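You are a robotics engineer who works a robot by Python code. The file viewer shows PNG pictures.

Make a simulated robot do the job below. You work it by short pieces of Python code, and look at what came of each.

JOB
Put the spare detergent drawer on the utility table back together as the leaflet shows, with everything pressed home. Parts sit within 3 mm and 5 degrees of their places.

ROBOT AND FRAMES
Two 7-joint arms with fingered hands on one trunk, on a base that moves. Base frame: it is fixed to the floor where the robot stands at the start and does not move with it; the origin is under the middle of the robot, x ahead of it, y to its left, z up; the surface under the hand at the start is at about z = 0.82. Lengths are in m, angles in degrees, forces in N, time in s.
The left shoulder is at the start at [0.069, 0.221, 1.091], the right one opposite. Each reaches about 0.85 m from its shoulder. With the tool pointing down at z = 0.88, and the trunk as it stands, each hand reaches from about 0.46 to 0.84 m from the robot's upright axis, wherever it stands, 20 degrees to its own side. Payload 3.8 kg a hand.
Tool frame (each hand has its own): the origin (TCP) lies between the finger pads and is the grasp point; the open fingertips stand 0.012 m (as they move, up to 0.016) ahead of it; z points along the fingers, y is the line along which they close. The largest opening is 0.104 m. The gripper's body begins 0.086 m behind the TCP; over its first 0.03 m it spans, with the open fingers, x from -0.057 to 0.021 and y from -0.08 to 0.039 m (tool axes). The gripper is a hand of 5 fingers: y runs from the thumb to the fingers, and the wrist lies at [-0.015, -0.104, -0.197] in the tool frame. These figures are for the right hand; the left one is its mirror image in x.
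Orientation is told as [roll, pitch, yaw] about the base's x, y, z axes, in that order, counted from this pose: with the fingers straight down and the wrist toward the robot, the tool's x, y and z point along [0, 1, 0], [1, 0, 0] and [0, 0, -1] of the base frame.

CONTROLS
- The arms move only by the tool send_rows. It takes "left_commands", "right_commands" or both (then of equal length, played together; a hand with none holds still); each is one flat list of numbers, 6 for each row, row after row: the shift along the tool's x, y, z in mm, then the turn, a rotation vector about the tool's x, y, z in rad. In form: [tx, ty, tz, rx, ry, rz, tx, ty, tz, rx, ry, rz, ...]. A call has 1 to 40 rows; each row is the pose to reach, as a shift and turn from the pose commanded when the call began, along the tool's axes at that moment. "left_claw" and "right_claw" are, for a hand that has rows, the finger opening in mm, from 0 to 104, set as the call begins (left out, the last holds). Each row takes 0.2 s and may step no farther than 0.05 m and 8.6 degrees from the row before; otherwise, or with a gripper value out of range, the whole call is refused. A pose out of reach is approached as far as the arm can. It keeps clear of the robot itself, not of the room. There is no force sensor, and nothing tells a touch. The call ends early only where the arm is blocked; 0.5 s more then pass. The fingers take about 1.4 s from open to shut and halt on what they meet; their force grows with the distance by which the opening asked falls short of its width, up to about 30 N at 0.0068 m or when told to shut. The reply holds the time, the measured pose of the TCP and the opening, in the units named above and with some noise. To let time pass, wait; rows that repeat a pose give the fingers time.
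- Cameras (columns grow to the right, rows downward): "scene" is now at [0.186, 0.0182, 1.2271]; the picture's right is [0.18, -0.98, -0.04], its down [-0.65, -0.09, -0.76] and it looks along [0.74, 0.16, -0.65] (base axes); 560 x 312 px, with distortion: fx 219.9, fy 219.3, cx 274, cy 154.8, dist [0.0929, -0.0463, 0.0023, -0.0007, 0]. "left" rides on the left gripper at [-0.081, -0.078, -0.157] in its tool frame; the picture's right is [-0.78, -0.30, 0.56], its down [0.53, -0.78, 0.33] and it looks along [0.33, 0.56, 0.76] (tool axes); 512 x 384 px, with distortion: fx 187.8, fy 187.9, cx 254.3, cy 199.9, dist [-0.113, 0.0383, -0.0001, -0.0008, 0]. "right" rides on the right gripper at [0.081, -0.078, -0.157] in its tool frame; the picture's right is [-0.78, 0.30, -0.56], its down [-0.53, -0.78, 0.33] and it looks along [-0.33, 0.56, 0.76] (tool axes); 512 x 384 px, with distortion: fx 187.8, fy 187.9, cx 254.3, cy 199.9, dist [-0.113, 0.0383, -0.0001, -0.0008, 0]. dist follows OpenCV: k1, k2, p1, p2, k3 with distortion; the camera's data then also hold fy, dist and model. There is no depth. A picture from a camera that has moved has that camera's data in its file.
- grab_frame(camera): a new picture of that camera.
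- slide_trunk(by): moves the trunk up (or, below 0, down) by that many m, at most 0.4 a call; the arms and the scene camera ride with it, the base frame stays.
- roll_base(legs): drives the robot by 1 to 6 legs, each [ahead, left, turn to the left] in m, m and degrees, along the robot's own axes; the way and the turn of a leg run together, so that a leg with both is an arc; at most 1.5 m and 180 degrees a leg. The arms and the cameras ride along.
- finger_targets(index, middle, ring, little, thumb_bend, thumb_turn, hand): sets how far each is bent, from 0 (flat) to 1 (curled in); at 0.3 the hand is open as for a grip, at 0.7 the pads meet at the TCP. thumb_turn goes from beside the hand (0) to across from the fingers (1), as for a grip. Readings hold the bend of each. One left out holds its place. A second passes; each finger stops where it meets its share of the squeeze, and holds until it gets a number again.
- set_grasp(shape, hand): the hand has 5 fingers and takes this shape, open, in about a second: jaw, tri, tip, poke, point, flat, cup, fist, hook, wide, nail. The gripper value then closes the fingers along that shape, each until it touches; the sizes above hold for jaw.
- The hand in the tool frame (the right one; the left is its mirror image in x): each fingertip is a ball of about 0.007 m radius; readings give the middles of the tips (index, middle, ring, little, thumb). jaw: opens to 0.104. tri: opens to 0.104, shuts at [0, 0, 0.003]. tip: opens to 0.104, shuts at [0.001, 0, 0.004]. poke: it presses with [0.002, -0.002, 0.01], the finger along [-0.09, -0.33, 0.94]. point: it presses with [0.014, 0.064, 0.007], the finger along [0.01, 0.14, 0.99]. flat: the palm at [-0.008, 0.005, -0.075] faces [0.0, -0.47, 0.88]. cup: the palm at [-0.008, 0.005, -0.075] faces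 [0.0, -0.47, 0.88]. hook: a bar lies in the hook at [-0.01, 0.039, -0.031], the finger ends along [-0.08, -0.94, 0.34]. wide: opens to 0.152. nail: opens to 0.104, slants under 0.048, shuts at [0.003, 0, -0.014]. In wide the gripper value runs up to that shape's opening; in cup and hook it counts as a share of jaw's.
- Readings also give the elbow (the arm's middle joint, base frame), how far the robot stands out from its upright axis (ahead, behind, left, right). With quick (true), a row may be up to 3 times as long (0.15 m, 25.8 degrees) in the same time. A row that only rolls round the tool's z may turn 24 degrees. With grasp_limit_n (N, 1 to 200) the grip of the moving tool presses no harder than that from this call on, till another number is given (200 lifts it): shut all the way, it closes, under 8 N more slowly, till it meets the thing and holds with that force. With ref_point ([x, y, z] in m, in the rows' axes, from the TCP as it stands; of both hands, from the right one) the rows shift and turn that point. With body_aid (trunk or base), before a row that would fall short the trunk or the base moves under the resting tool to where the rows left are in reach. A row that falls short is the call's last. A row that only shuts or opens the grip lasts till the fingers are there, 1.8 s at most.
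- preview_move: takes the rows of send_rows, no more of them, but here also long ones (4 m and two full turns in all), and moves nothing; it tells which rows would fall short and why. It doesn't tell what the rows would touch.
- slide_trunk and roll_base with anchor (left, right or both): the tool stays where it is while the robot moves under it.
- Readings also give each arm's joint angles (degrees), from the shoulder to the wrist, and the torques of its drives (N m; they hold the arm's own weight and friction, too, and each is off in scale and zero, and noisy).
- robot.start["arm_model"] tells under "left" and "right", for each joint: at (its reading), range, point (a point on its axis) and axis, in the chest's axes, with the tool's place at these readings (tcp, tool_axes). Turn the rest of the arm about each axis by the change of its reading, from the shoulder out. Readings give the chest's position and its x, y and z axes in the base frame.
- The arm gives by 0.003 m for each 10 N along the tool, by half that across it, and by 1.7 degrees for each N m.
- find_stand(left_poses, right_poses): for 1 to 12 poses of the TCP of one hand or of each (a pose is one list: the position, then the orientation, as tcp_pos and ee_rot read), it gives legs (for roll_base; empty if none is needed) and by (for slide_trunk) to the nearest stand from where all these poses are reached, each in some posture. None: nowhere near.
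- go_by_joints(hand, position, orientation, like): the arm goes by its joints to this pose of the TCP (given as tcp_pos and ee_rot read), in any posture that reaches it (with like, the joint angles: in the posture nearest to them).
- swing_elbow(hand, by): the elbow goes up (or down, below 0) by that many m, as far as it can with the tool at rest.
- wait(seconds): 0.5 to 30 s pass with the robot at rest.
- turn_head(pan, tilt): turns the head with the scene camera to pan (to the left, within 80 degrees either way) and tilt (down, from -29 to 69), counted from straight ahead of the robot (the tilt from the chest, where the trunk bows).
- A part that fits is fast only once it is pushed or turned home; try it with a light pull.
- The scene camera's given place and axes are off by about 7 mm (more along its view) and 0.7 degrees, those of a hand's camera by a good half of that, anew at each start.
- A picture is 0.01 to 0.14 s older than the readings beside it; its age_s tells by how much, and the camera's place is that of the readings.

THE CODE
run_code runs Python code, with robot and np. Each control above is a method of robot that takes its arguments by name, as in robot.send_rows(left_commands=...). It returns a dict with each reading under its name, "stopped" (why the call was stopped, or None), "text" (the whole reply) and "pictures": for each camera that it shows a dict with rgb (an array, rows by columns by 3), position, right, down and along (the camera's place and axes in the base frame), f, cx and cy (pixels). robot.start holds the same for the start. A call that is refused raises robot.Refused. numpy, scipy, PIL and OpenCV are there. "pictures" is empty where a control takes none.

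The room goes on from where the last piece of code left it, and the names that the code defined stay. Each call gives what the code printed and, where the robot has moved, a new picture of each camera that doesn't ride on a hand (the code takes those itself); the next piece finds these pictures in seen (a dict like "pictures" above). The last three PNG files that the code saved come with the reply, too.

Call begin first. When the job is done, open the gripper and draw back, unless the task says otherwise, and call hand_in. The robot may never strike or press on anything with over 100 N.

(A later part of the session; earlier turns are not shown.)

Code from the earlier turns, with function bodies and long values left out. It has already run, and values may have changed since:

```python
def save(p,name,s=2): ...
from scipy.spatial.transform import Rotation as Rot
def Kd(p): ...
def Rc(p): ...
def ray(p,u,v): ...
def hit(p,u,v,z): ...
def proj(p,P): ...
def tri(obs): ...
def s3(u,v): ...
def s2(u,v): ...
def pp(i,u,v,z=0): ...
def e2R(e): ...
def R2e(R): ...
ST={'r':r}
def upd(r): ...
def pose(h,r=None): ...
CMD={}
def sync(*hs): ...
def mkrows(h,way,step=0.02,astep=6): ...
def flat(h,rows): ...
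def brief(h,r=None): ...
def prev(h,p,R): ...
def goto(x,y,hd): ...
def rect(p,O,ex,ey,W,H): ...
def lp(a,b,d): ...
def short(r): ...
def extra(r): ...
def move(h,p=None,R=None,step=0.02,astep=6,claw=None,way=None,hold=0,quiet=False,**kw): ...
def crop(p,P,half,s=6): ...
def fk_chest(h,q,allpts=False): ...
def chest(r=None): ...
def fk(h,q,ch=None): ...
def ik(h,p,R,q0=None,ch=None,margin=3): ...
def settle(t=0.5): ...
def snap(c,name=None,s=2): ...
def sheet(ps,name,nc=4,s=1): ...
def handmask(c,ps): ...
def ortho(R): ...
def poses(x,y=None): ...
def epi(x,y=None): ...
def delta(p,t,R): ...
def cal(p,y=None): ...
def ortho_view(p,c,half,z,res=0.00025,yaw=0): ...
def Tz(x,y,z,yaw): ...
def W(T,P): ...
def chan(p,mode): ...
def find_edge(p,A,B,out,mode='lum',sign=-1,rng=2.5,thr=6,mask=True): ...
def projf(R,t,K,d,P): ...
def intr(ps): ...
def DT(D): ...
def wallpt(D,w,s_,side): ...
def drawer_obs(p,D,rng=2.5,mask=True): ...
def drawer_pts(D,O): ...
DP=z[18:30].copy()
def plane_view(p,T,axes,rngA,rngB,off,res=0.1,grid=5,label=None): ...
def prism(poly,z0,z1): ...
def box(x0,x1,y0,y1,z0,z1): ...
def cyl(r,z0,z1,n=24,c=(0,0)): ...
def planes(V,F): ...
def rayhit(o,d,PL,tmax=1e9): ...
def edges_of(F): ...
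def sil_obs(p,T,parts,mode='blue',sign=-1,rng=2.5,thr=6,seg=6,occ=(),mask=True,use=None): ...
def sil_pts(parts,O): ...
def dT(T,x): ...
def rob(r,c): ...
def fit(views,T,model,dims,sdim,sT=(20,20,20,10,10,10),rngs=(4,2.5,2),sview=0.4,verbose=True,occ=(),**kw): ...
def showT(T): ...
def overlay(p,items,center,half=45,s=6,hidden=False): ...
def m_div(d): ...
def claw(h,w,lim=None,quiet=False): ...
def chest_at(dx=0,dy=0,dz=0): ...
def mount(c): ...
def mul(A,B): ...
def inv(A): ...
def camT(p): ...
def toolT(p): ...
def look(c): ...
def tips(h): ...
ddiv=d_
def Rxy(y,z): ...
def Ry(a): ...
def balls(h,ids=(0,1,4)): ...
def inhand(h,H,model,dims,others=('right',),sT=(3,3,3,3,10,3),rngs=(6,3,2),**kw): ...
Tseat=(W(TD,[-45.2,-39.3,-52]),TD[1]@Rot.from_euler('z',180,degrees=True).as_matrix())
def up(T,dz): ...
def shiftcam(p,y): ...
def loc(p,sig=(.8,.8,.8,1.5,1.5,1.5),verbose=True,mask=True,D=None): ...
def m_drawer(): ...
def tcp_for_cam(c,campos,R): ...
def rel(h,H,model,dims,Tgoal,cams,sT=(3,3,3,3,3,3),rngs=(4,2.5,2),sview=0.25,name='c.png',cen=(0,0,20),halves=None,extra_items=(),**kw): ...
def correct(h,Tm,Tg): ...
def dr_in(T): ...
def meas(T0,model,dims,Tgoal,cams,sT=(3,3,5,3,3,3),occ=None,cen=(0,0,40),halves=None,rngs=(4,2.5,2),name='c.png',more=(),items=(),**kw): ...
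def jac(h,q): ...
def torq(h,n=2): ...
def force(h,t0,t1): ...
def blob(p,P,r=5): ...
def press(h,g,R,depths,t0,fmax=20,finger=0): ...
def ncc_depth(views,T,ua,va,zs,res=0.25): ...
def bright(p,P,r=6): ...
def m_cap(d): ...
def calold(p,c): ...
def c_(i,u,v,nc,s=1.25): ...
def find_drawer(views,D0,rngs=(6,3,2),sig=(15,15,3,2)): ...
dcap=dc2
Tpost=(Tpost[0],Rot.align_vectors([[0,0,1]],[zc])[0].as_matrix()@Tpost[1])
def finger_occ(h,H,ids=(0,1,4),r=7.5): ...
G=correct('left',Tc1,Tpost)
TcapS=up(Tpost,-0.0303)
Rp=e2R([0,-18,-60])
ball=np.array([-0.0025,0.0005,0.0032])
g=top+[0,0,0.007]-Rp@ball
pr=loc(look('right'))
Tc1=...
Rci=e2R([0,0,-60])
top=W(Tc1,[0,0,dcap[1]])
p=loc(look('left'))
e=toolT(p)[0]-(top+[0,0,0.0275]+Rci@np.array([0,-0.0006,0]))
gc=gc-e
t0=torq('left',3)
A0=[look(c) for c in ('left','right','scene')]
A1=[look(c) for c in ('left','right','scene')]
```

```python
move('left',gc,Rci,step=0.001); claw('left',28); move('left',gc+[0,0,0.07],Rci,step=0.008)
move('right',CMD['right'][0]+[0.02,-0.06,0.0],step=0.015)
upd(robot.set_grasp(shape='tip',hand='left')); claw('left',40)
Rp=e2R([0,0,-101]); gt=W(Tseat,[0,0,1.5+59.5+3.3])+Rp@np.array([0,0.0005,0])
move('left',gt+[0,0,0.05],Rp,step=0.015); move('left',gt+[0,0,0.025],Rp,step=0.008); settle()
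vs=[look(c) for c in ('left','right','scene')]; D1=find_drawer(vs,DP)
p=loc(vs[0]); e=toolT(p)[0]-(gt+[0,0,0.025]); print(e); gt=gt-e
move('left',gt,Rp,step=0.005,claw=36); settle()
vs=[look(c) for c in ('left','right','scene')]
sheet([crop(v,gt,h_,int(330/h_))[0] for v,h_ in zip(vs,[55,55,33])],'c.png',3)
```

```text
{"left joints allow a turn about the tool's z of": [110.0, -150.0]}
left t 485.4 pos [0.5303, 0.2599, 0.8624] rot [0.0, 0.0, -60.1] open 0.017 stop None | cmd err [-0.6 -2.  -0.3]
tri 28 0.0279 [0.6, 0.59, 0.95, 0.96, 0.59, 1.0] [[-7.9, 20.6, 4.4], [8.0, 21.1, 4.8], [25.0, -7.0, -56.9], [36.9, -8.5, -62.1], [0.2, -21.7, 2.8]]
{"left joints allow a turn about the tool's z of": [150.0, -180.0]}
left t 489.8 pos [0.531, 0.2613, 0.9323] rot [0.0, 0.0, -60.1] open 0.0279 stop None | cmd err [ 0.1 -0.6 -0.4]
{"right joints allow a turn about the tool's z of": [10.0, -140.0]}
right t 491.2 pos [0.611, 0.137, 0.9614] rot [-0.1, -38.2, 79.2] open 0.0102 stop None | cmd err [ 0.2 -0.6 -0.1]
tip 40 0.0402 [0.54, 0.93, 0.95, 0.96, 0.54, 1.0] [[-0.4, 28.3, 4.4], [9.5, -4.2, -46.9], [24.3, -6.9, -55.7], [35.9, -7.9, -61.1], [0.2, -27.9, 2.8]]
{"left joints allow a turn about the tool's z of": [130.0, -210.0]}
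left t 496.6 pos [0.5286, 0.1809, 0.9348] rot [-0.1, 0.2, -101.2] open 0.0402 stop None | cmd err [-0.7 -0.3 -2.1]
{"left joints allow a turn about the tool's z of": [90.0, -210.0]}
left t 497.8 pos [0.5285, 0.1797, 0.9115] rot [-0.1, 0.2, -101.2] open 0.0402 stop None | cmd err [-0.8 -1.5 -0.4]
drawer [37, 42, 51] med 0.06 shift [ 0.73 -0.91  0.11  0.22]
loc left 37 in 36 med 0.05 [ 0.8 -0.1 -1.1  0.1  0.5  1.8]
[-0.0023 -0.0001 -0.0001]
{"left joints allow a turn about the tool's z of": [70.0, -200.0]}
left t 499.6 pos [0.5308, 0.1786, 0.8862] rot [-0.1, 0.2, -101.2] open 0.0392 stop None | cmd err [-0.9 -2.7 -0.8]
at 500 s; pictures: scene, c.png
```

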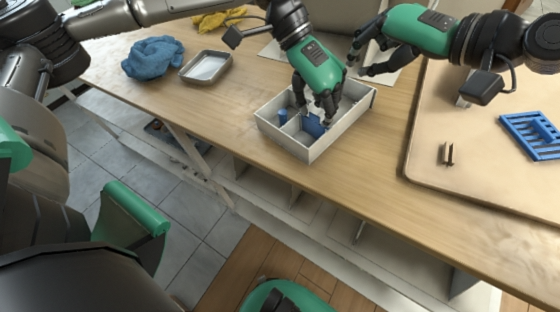

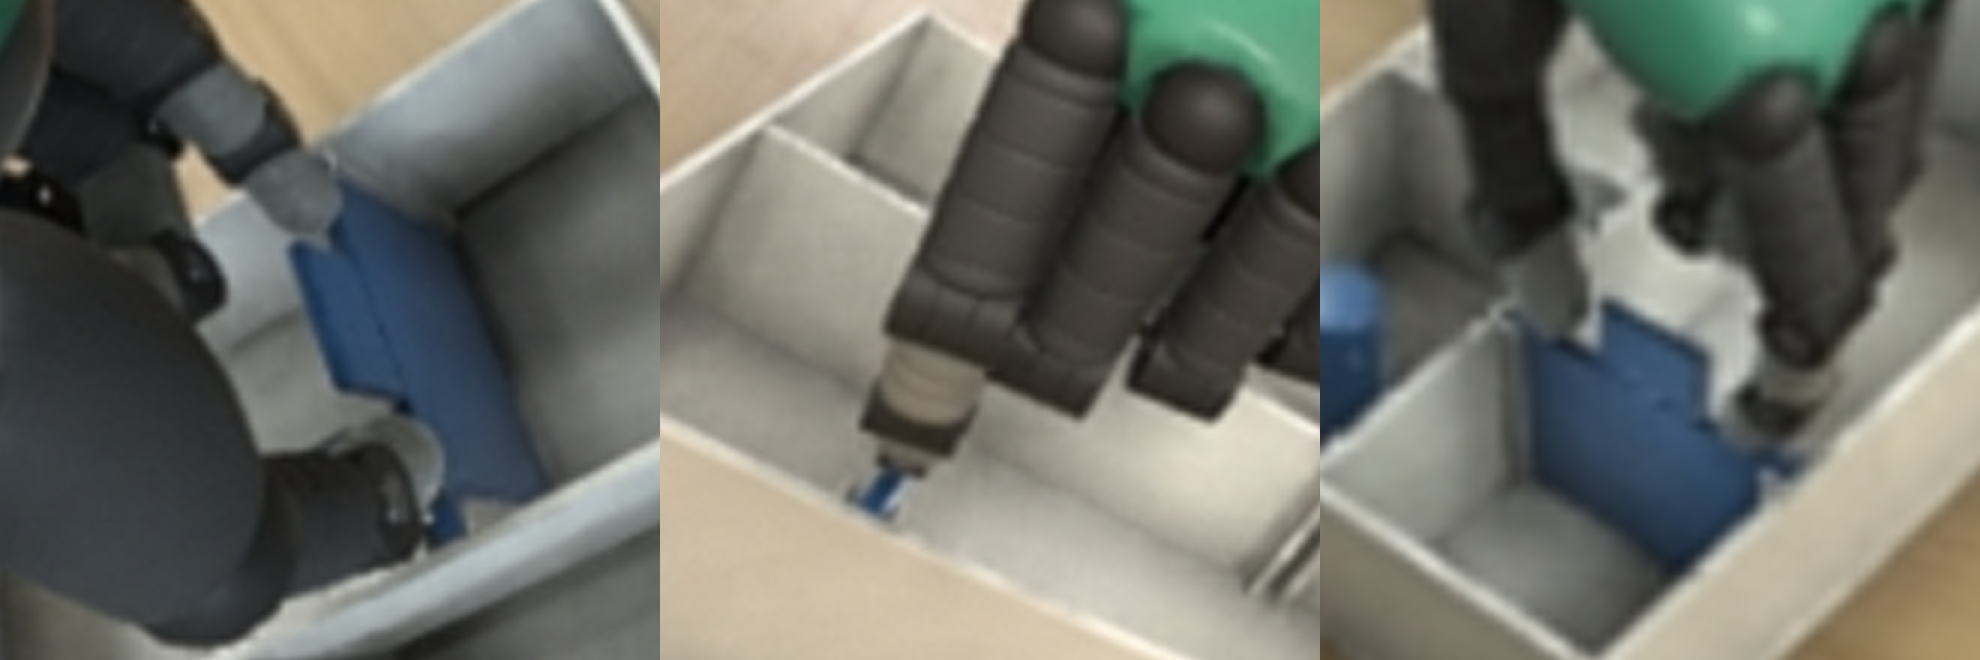

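```python
claw('left',0,lim=6); t0=torq('left',3)
A0=[look(c) for c in ('left','right','scene')]
press('left',gt,Rp,[-1,-2,-3.2],t0,fmax=5)
A1=[look(c) for c in ('left','right','scene')]
for v in A0+A1: loc(v,sig=(3,3,3,10,10,10))
sheet([crop(v,gt,h_,int(330/h_))[0] for v,h_ in zip(A0+A1,[55,55,33]*2)],'c.png',3)
move('left',gt,Rp,step=0.001); claw('left',38); move('left',gt+[0,0,0.06],Rp,step=0.008)
```

```text
tip 0 0.0238 [0.61, 1.0, 1.0, 1.0, 0.6, 1.0] [[-0.7, 17.6, 4.4], [8.4, -3.5, -56.9], [23.3, -7.1, -64.3], [36.4, -6.0, -69.5], [0.5, -20.6, 3.4]]
-1 lag [-1.9 -0.3 -0.5] F [0.2 0.5 0.6] tip [-0.7 17.6  4.4]
-2 lag [-1.7 -0.7 -0.7] F [-0.1 -0.1  0.3] tip [-0.7 17.6  4.4]
-3.2 lag [-1.4 -0.7 -0.5] F [0.2 0.5 0.8] tip [-0.7 17.6  4.4]
loc left 30 in 29 med 0.05 [ 1.9  0.9 -1.3  1.6 -1.4  2.2]
loc right 35 in 33 med 0.06 [-1.9 -2.4 -0.1 -6.9  2.9 -1.5]
loc scene 46 in 42 med 0.06 [-2.5 -0.7  1.3 -0.3  3.3  2.5]
loc left 32 in 32 med 0.06 [ 1.4  0.4 -1.3  1.9 -1.4  1.8]
loc right 36 in 34 med 0.06 [-1.7 -2.6 -0.1 -7.3  2.3 -1.7]
loc scene 46 in 44 med 0.05 [-2.4 -0.8  1.1 -0.7  3.1  3.1]
{"left joints allow a turn about the tool's z of": [70.0, -200.0]}
left t 510.3 pos [0.5302, 0.1798, 0.8868] rot [-0.1, 0.1, -101.2] open 0.0235 stop None | cmd err [-1.5 -1.5 -0.2]
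tip 38 0.037 [0.55, 0.93, 0.95, 0.96, 0.55, 1.0] [[-0.3, 26.1, 3.6], [7.4, -4.5, -46.7], [24.9, -6.5, -54.9], [35.9, -8.2, -61.8], [0.5, -26.6, 2.5]]
{"left joints allow a turn about the tool's z of": [120.0, -210.0]}
left t 514.3 pos [0.5315, 0.1791, 0.9463] rot [0.0, 0.2, -101.2] open 0.0397 stop None | cmd err [-0.2 -2.2 -0.7]
at 514 s; pictures: scene, c.png
```

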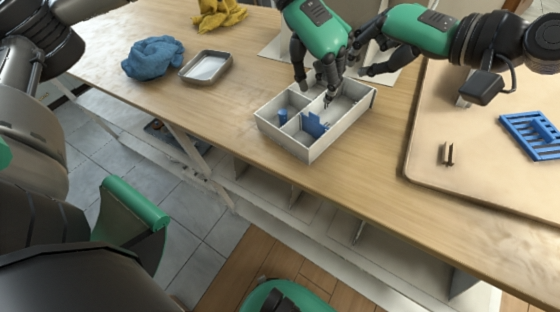

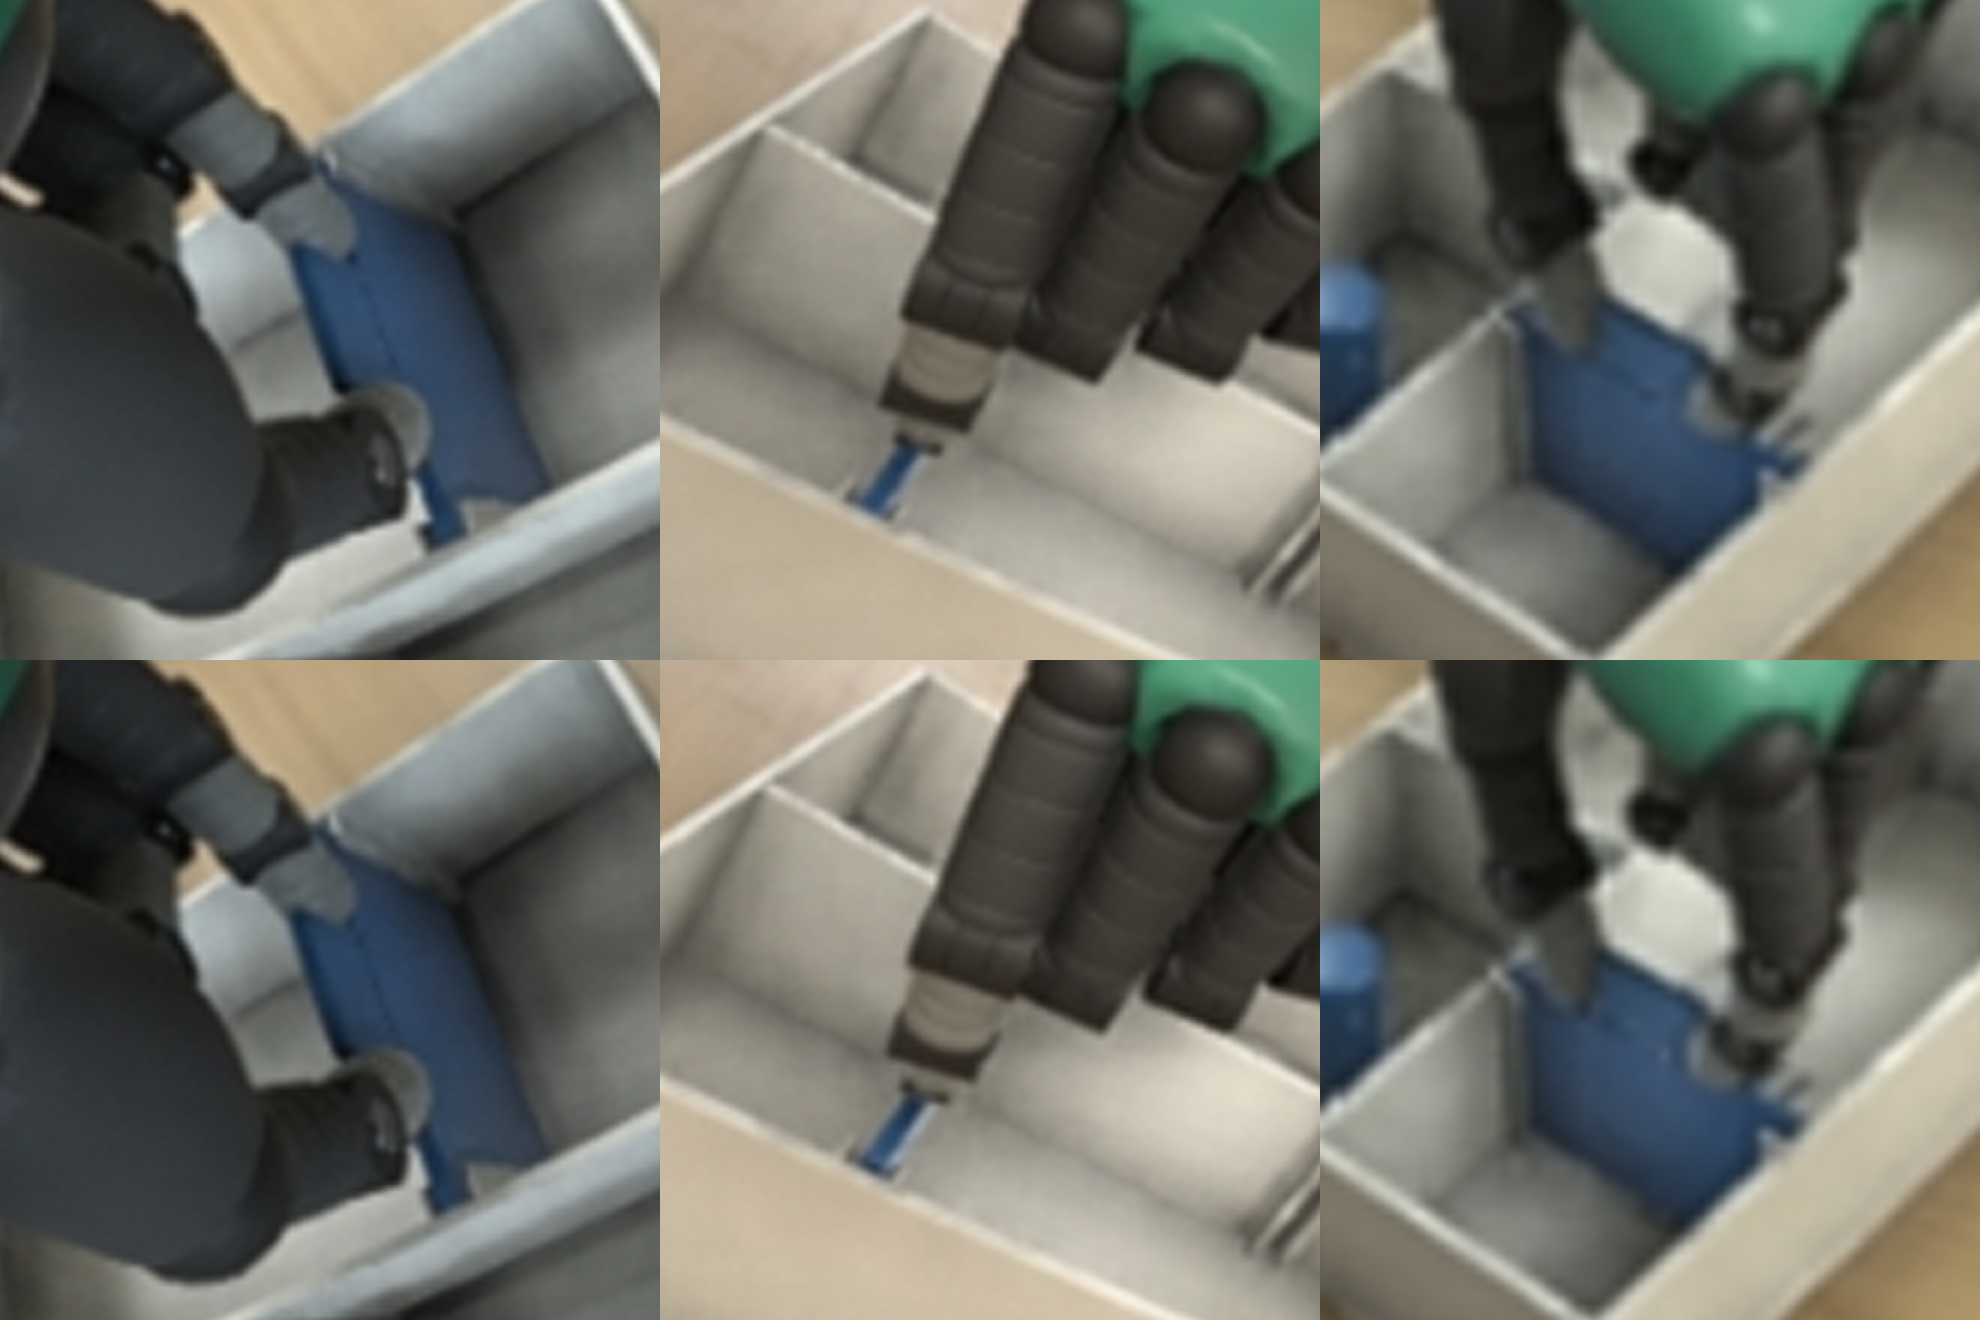

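```python
claw('left',3); 
vs=[look(c) for c in ('left','right','scene')]; DP=find_drawer(vs,DP); TD=DT(DP)
Tseat=(W(TD,[-45.2,-39.3,-50.3]),TD[1]@Rot.from_euler('z',180,degrees=True).as_matrix())
T3,vs=meas(Tseat,m_div,ddiv,Tseat,['left','right','scene'],sT=(3,3,5,.5,.5,.5))
top=W(T3,[0,0,67.4]); g=top+[0,0,0.0115]+Rp@np.array([0,0.0005,0])
move('left',g+[0,0,0.008],Rp,step=0.008); settle()
p=loc(look('left')); e=toolT(p)[0]-(g+[0,0,0.008]); print(e); g=g-e
move('left',g+[0,0,0.003],Rp,step=0.002); t0=torq('left',3)
vs=[look(c) for c in ('left','right','scene')]
sheet([crop(v,top,h_,int(330/h_))[0] for v,h_ in zip(vs,[55,33,33])],'c2.png',3)
```

```text
tip 3 0.0048 [0.71, 0.95, 0.97, 0.98, 0.72, 1.0] [[-2.1, 6.1, 3.7], [8.0, -3.6, -50.1], [25.3, -6.2, -59.0], [36.5, -7.6, -63.8], [-1.5, -4.5, 1.8]]
drawer [45, 52, 55] med 0.06 shift [ 0.84 -1.07  0.65  0.18]
loc left 45 in 45 med 0.05 [ 0.3 -0.5  0.1 -0.3 -0.3 -0.2]
loc right 51 in 43 med 0.06 [-0.2 -0.4 -0.1 -1.7 -0.2  0. ]
loc scene 54 in 50 med 0.06 [ 0.3 -0.5  0.   0.7  0.5  0. ]
n [18, 12, 20] med 0.19 d [-0.24 -0.03  0.13  0.16  0.1   0.1 ] sd [0.27 0.59 0.5  0.45 0.19 0.29] dims [ 3.48 73.95 49.45 27.32 17.92]
part in goal frame (array([-0.2, -0. ,  0.1]), array([0.16, 0.1 , 0.1 ]))
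{"left joints allow a turn about the tool's z of": [90.0, -210.0]}
left t 518.8 pos [0.5307, 0.1793, 0.9104] rot [-0.1, 0.2, -101.2] open 0.0018 stop None | cmd err [ 0.3 -0.9 -1.6]
loc left 36 in 36 med 0.05 [ 0.  -0.4 -0.5 -0.4 -0.6  0.3]
[-0.0003 -0.0015 -0.0006]
{"left joints allow a turn about the tool's z of": [90.0, -210.0]}
left t 520.3 pos [0.5299, 0.1804, 0.9057] rot [-0.1, 0.2, -101.2] open 0.0018 stop None | cmd err [-0.8 -1.3 -1.9]
at 522 s; pictures: scene, c.png, c2.png
```

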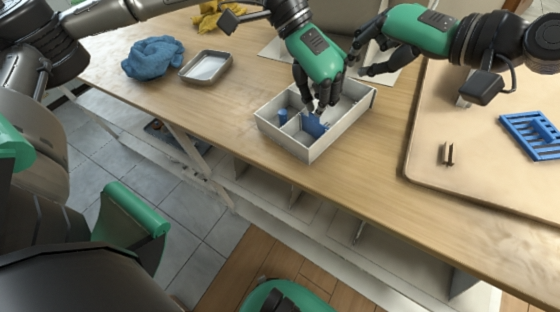

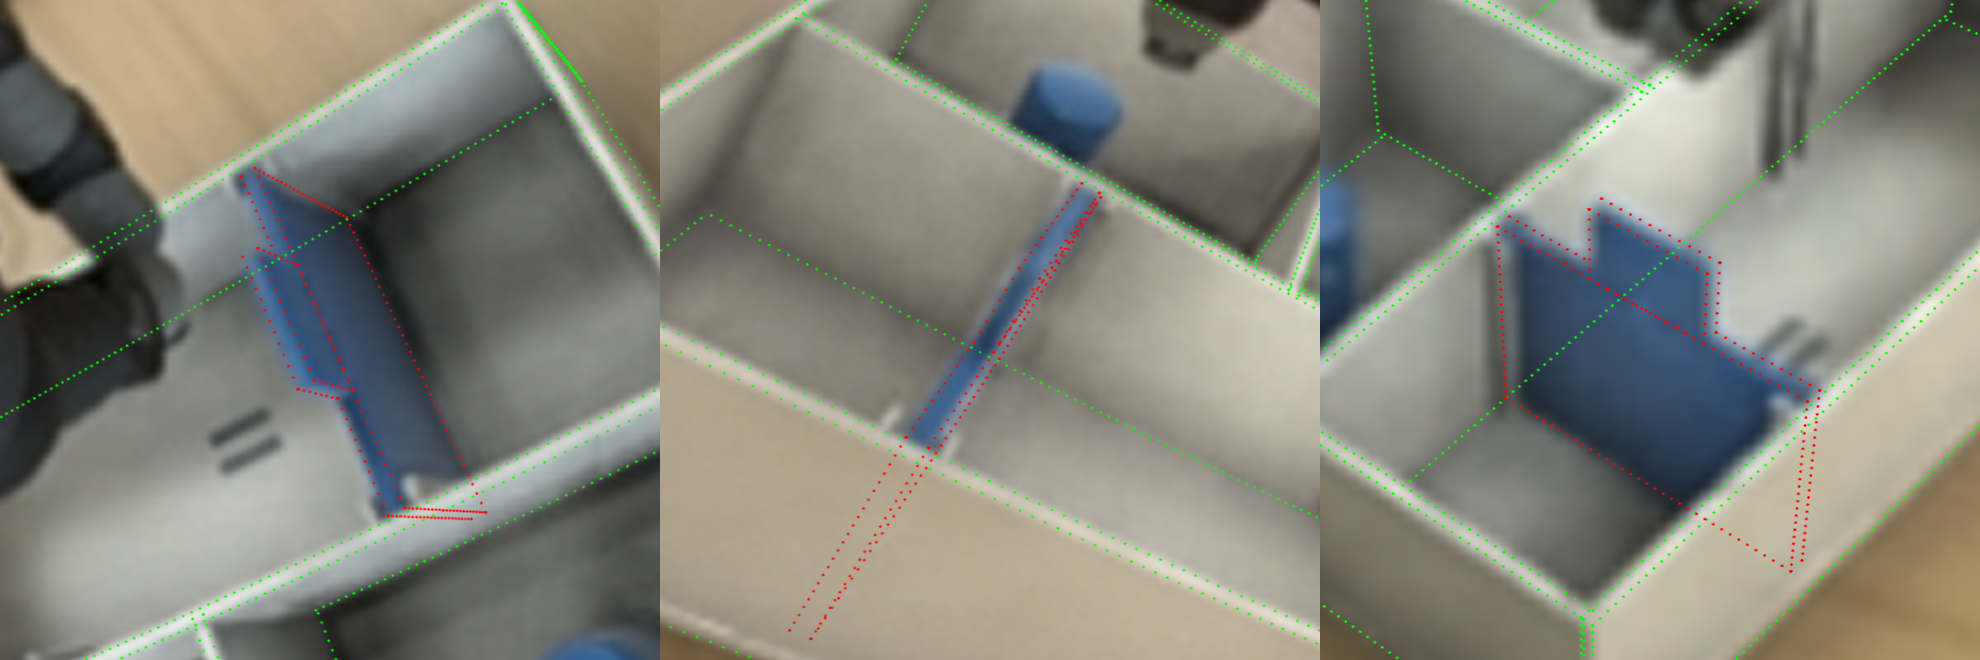

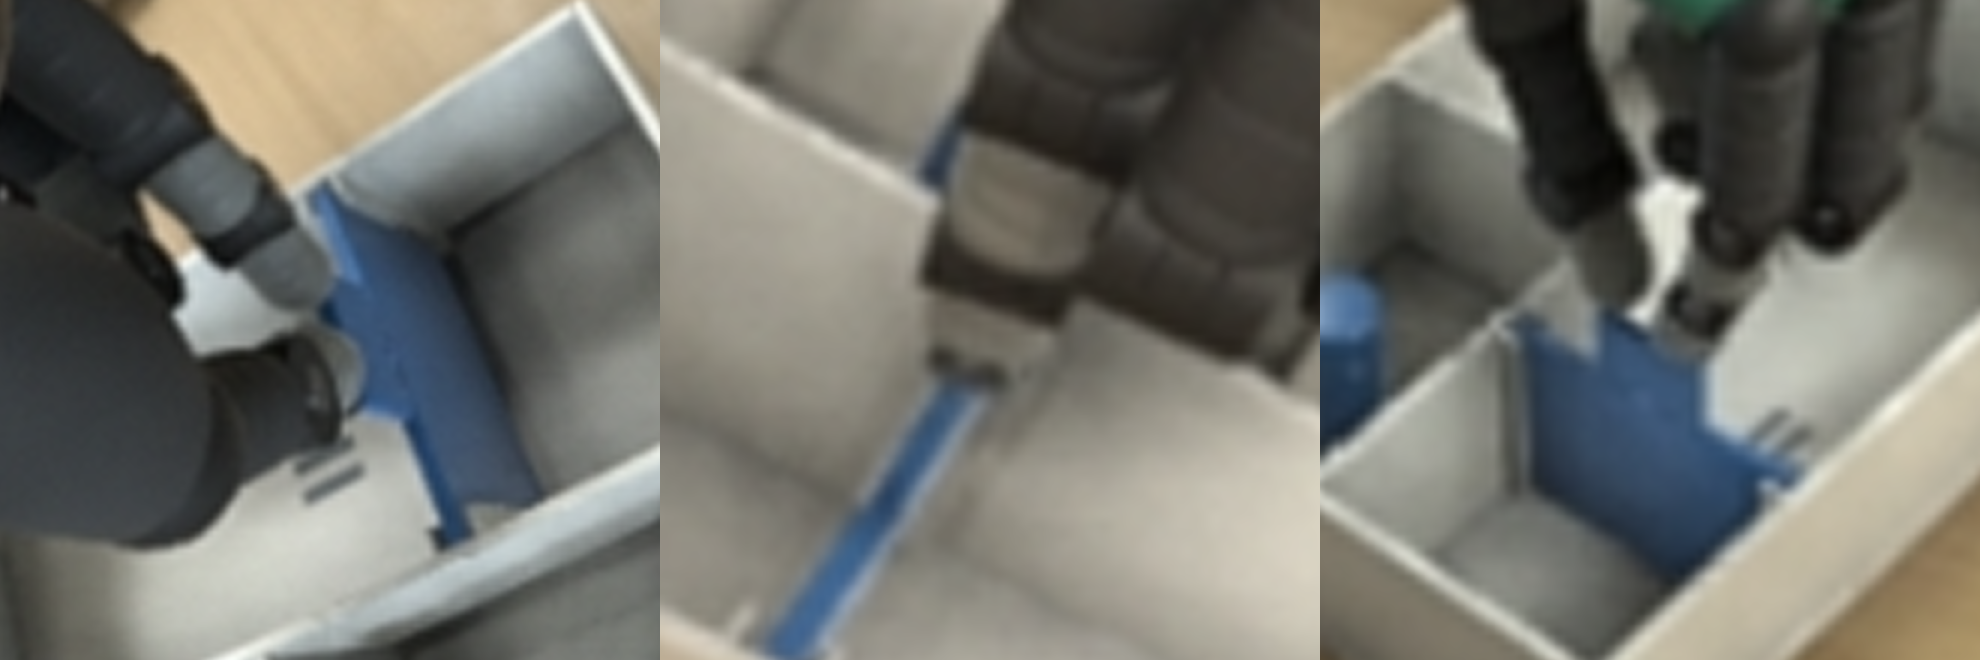

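```python
def press(h,g,R,depths,t0,fmax=20,finger=(0,4),n=1):
    for d in depths:
        move(h,g+[0,0,-d*1e-3],R,step=0.001,quiet=True); t1=torq(h,n); F=force(h,t0,t1)
        print(d,'z',round(pose(h)[0][2]*1000,1),'lag',np.round((pose(h)[0]-CMD[h][0])*1000,1),'F',np.round(F,1),'tips',np.round(np.array(ST['r'][h+'_fingertips'])[list(finger)]*1000,1).tolist())
        if np.linalg.norm(F)>fmax: break
press('left',g,Rp,[0,3,6,9,11,13,15,17],t0,fmax=31)
vs=[look(c) for c in ('left','right','scene')]
sheet([crop(v,top,h_,int(330/h_))[0] for v,h_ in zip(vs,[55,33,33])],'c2.png',3)
move('left',g+[0,0,0.004],Rp,step=0.003); move('left',g+[0,0,0.03],Rp,step=0.008)
```

```text
0 z 903.8 lag [-1.6 -0.9 -0.8] F [-0.1 -0.6 -2.6] tips [[-1.0, 9.4, 3.5], [-0.4, -9.2, 3.2]]
3 z 903.5 lag [-0.2 -2.7  1.9] F [ 0.8  0.2 -8. ] tips [[-1.3, 8.1, 3.6], [-0.1, -8.3, 2.6]]
6 z 903.9 lag [-0.5 -2.3  5.3] F [  1.1   0.3 -12.3] tips [[-0.4, 8.3, 4.0], [-0.3, -9.3, 2.1]]
9 z 904.9 lag [-1.3 -1.7  9.3] F [  1.4  -1.8 -20.3] tips [[0.2, 7.6, 4.4], [0.0, -9.4, 4.0]]
11 z 904.7 lag [-2.  -1.3 11.1] F [  1.3  -1.9 -23.3] tips [[0.0, 9.8, 3.7], [0.4, -9.4, 3.2]]
13 z 903.1 lag [-1.8 -2.9 11.5] F [  1.5  -2.3 -26.7] tips [[-0.9, 8.2, 4.0], [-0.1, -9.5, 2.8]]
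15 z 903.4 lag [-1.6 -2.1 13.8] F [  2.   -1.7 -30.7] tips [[-0.9, 8.0, 4.0], [-0.5, -11.6, 2.9]]
17 z 904.5 lag [-1.6 -2.6 16.9] F [  2.6  -3.8 -35.1] tips [[-0.9, 7.6, 5.1], [0.2, -9.1, 3.0]]
{"left joints allow a turn about the tool's z of": [90.0, -210.0]}
left t 535.0 pos [0.5296, 0.1809, 0.9081] rot [-0.1, 0.2, -101.1] open 0.0015 stop None | cmd err [-1.1 -0.8 -0.5]
{"left joints allow a turn about the tool's z of": [130.0, -210.0]}
left t 536.3 pos [0.5301, 0.1803, 0.9322] rot [-0.1, 0.2, -101.1] open 0.0037 stop None | cmd err [-0.6 -1.4 -2.4]
at 536 s; pictures: scene, c2.png
```

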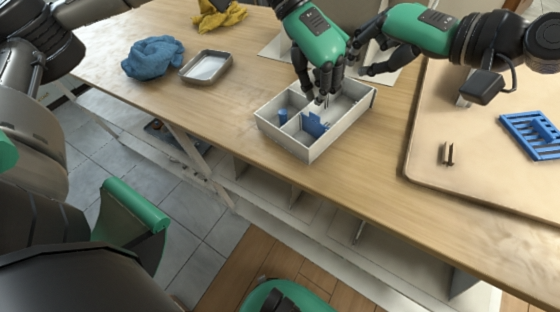

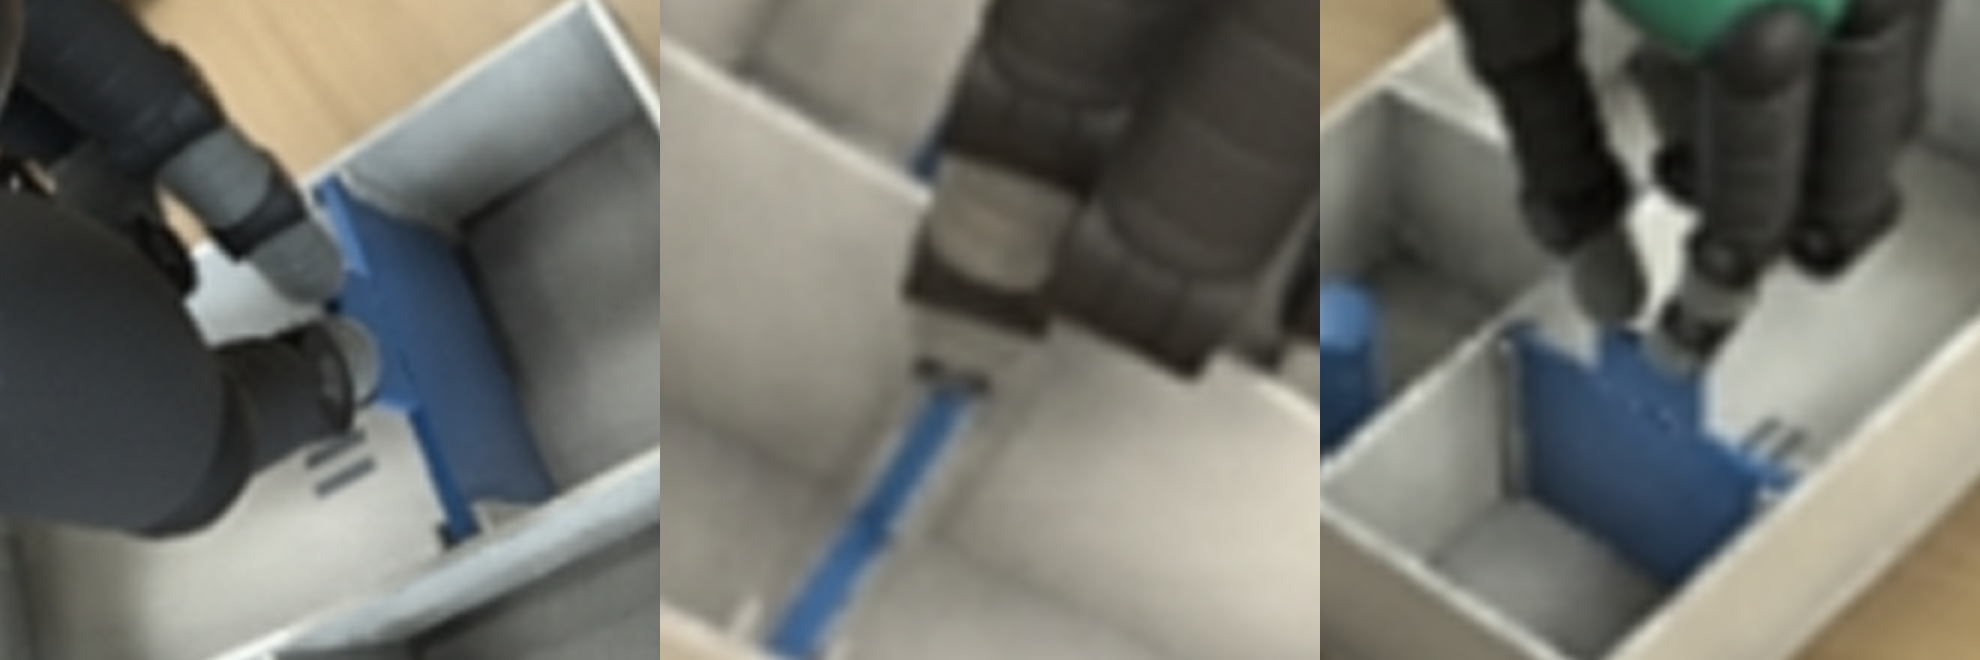

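```python
claw('left',38)
gt=g+[0,0,-0.0115-0.0079+0.0033+0.0005]
move('left',gt,Rp,step=0.005); claw('left',0,lim=6); t0=torq('left',3)
A0=[look(c) for c in ('left','right','scene')]
press('left',gt,Rp,[-1,-2,-3.2],t0,fmax=5,n=2)
A1=[look(c) for c in ('left','right','scene')]
for v in A0+A1: loc(v,sig=(3,3,3,10,10,10))
sheet([crop(v,gt,h_,int(330/h_))[0] for v,h_ in zip(A0+A1,[55,55,33]*2)],'c.png',3)
move('left',gt,Rp,step=0.001); claw('left',38); move('left',gt+[0,0,0.05],Rp,step=0.008)
```

```text
tip 38 0.0391 [0.55, 0.93, 0.95, 0.96, 0.55, 1.0] [[-0.3, 26.2, 4.2], [8.9, -3.9, -46.7], [25.4, -6.8, -55.2], [35.9, -8.1, -62.3], [-0.4, -27.8, 2.4]]
{"left joints allow a turn about the tool's z of": [70.0, -200.0]}
left t 540.3 pos [0.5311, 0.1804, 0.8871] rot [-0.1, 0.2, -101.1] open 0.0391 stop None | cmd err [ 0.4 -1.3 -1.9]
tip 0 0.0237 [0.6, 0.99, 1.0, 1.0, 0.62, 1.0] [[-0.5, 18.4, 4.5], [8.2, -4.3, -55.6], [25.4, -6.8, -64.9], [35.5, -7.9, -68.2], [0.1, -19.4, 3.2]]
-1 z 887.2 lag [ 0.4 -1.3 -2.8] F [-0.2 -0.3 -0.5] tips [[-0.5, 18.4, 4.5], [0.1, -19.4, 3.2]]
-2 z 889.1 lag [-1.1 -1.6 -1.9] F [ 0.   0.1 -0.6] tips [[-0.5, 18.4, 4.5], [0.1, -19.4, 3.2]]
-3.2 z 891.0 lag [ 0.4 -0.7 -1.2] F [ 0.3  0.2 -0.1] tips [[-0.5, 18.4, 4.5], [0.1, -19.4, 3.2]]
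loc left 30 in 29 med 0.05 [ 0.8 -1.2 -1.1  1.  -2.1  0.4]
loc right 36 in 34 med 0.06 [-0.3 -1.6  0.3 -4.7  1.6 -2.8]
loc scene 46 in 42 med 0.05 [-0.5 -0.7  1.   0.5  2.1  1. ]
loc left 32 in 31 med 0.06 [-0.2 -0.3 -0.9  1.4 -0.5  1.5]
loc right 36 in 34 med 0.06 [-1.2 -1.2  0.8 -3.6  3.  -1.9]
loc scene 48 in 43 med 0.05 [-1.1 -0.7  0.9  0.8  2.8  1.5]
{"left joints allow a turn about the tool's z of": [70.0, -200.0]}
left t 549.2 pos [0.5297, 0.18, 0.8873] rot [-0.1, 0.2, -101.1] open 0.0237 stop None | cmd err [-1.  -1.7 -1.7]
tip 38 0.0374 [0.55, 0.93, 0.95, 0.96, 0.56, 1.0] [[0.3, 26.0, 3.7], [8.6, -3.9, -47.1], [25.1, -7.3, -54.7], [35.4, -8.3, -61.9], [0.2, -27.4, 2.4]]
{"left joints allow a turn about the tool's z of": [130.0, -210.0]}
left t 553.1 pos [0.5304, 0.1801, 0.9369] rot [-0.1, 0.2, -101.1] open 0.0374 stop None | cmd err [-0.3 -1.6 -2.1]
at 553 s; pictures: scene, c.png
```

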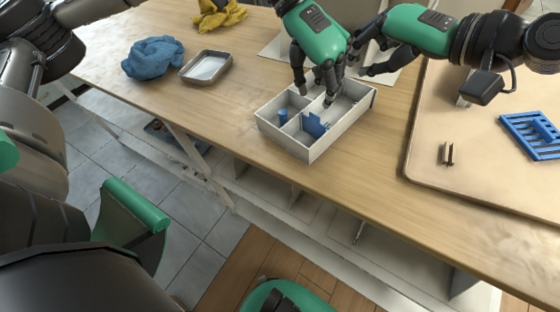

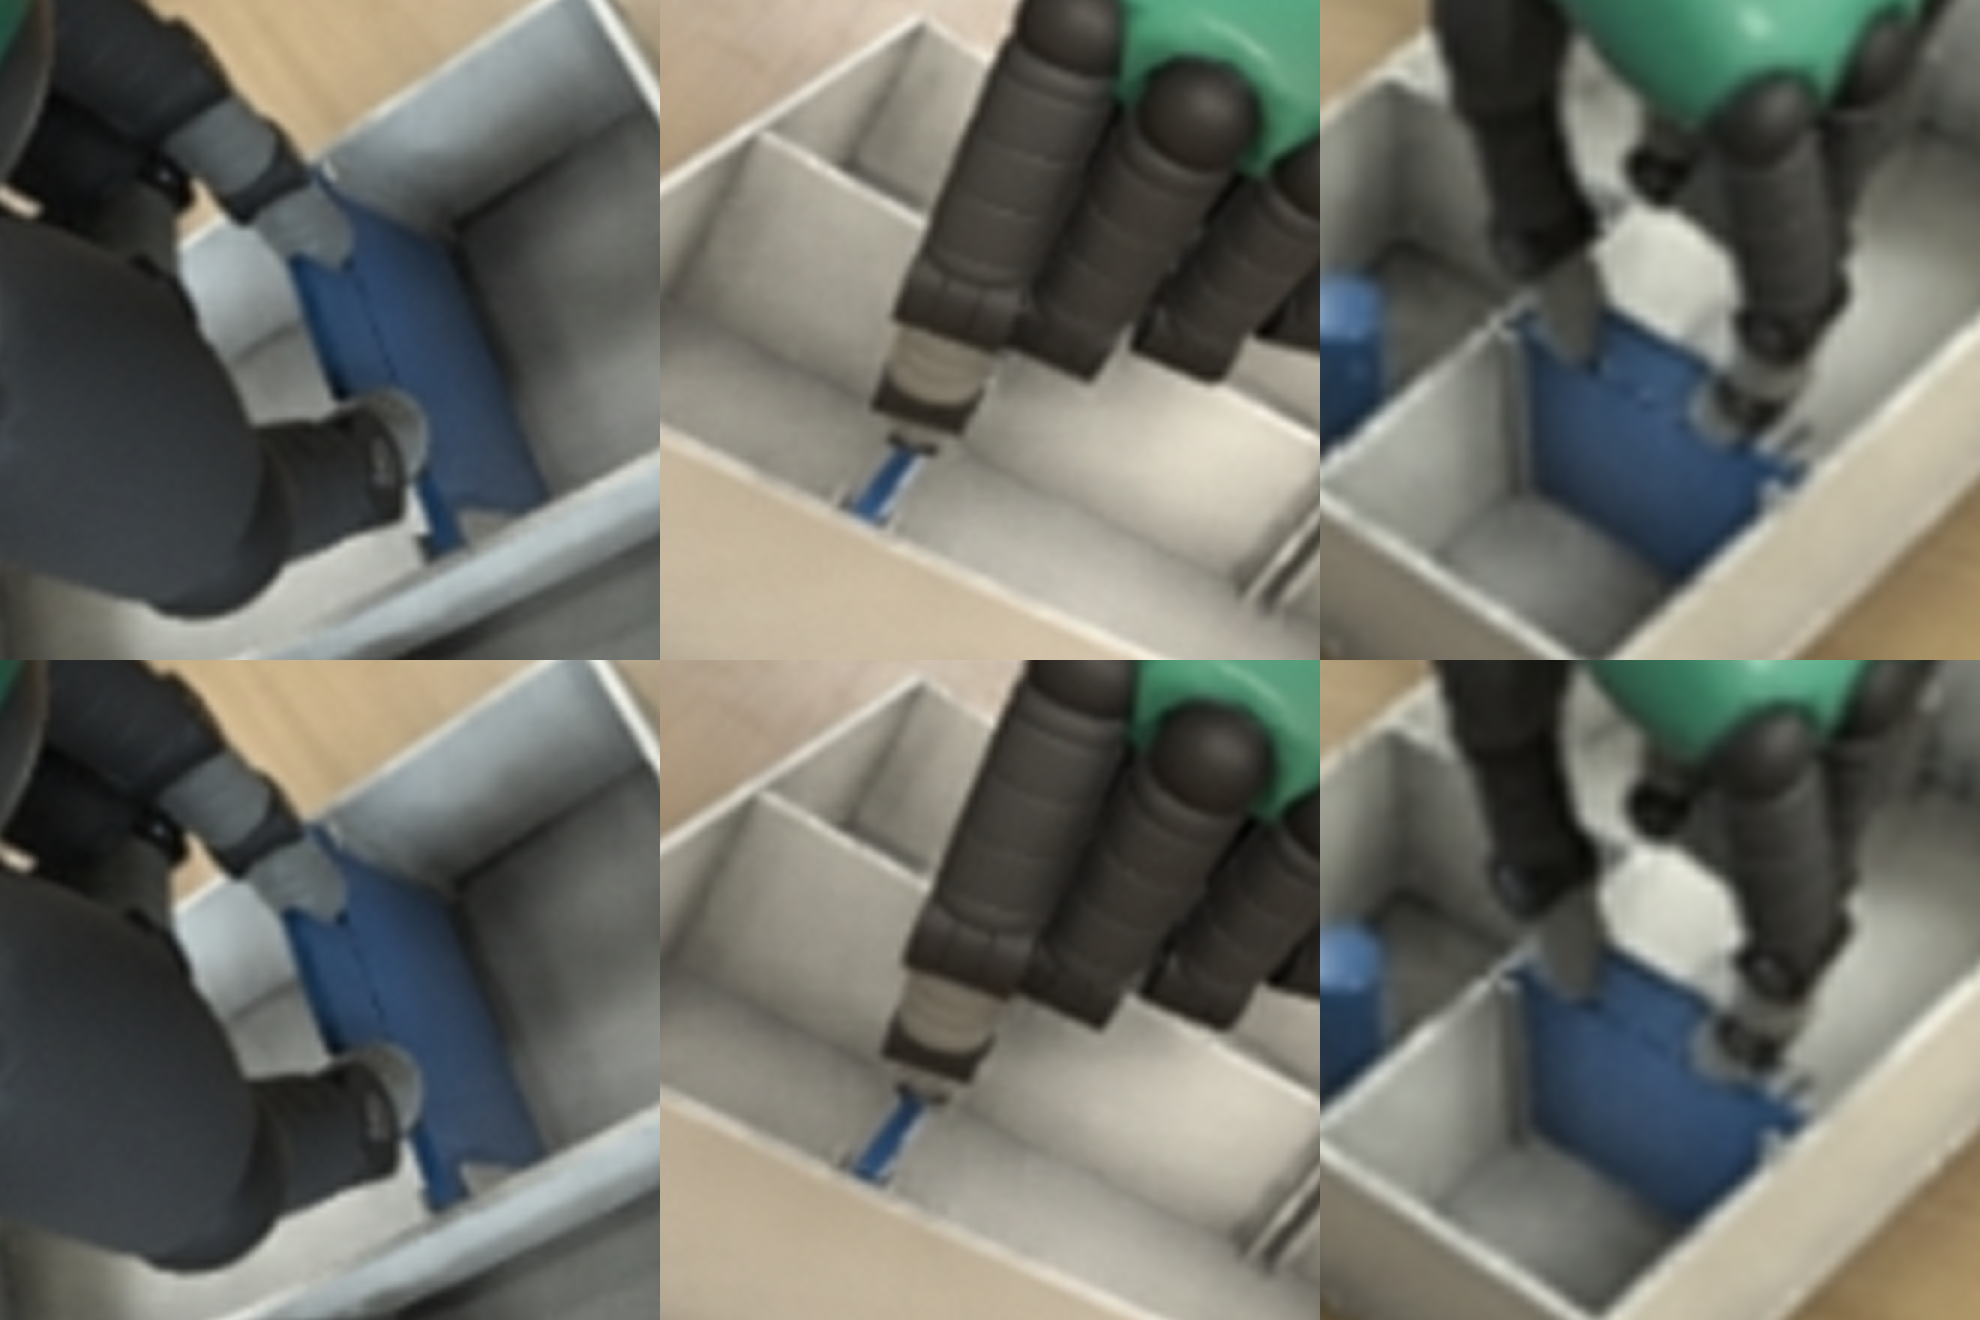

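```python
DP[2]=874.8; TD=DT(DP)
move('left',[0.56,0.36,1.02],[0,-5,-50],step=0.025)
gcen=np.array([0.716,-0.177,0.835])
GV=[]
move('right',[0.62,-0.05,0.99],[0,-35,60],step=0.025,quiet=True)
for p_,e_ in [([0.71,-0.20,0.92],[0,-20,50]),([0.70,-0.24,0.895],[0,-50,35]),([0.78,-0.22,0.90],[0,-45,85])]:
    print(prev('right',p_,e_)[:60]); move('right',p_,e_,step=0.02,quiet=True); settle(); GV.append(look('right')); print(ST['r']['right_elbow'],GV[-1]['position'])
sheet([crop(v,gcen,66,5)[0] for v in GV],'c.png',3)
```

```text
{"left joints allow a turn about the tool's z of": [110.0, -200.0]}
left t 555.2 pos [0.5593, 0.3589, 1.0191] rot [-0.1, -5.2, -49.8] open 0.0374 stop None | cmd err [-0.7 -1.1 -0.9]
every row is in reach
right fingertips at the last pose, as 
[0.3181, -0.4823, 1.0813] [ 0.5685 -0.2472  1.0431]
every row is in reach
right fingertips at the last pose, as 
[0.225, -0.4953, 0.9728] [ 0.515  -0.2719  0.939 ]
right hand would fall short: row 5 (row 5: the arm is stretc
STOPPED None {'right hand out of reach, approached as far as the arm can': 'row 8 (row 8: the arm is stretched; short by 0.007 m and 4.0 degrees)', "right joints allow a turn about the tool's z of": [60.0, 0.0]}
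Traceback (most recent call last):
  File "code91", line 8, in <module>
    print(prev('right',p_,e_)[:60]); move('right',p_,e_,step=0.02,quiet=True); settle(); GV.append(look('right')); print(ST['r']['right_elbow'],GV[-1]['position'])
                                     ~~~~^^^^^^^^^^^^^^^^^^^^^^^^^^^^^^^^^^^^
  File "code20", line 21, in move
    if not ok: raise RuntimeError('move ended short')
               ^^^^^^^^^^^^^^^^^^^^^^^^^^^^^^^^^^^^^^
RuntimeError: move ended short
at 566 s; pictures: scene
```

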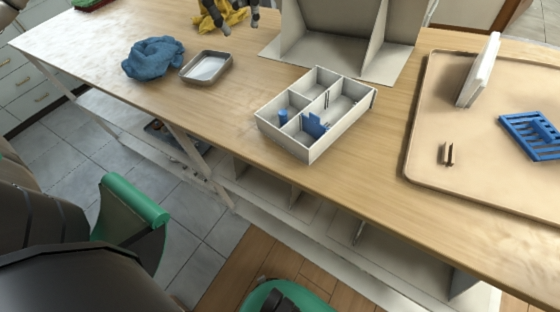

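```python
settle(); GV.append(look('right')); brief('right'); print(ST['r']['right_elbow'])
move('right',[0.68,-0.22,0.95],[0,-15,60],step=0.02); settle(); GV.append(look('right'))
sheet([crop(v,gcen,66,7)[0] for v in GV],'c.png',2)
```

```text
right t 566.0 pos [0.7643, -0.2237, 0.8989] rot [-0.3, -46.1, 75.4] open 0.0102 stop None | cmd err [ 0.1 -0.1 -0.1]
[0.4124, -0.3486, 1.0164]
{"right joints allow a turn about the tool's z of": [210.0, -120.0]}
right t 567.8 pos [0.6802, -0.2201, 0.9492] rot [-0.1, -14.8, 59.8] open 0.0102 stop None | cmd err [ 0.2 -0.1 -0.8]
at 568 s; pictures: scene, c.png
```

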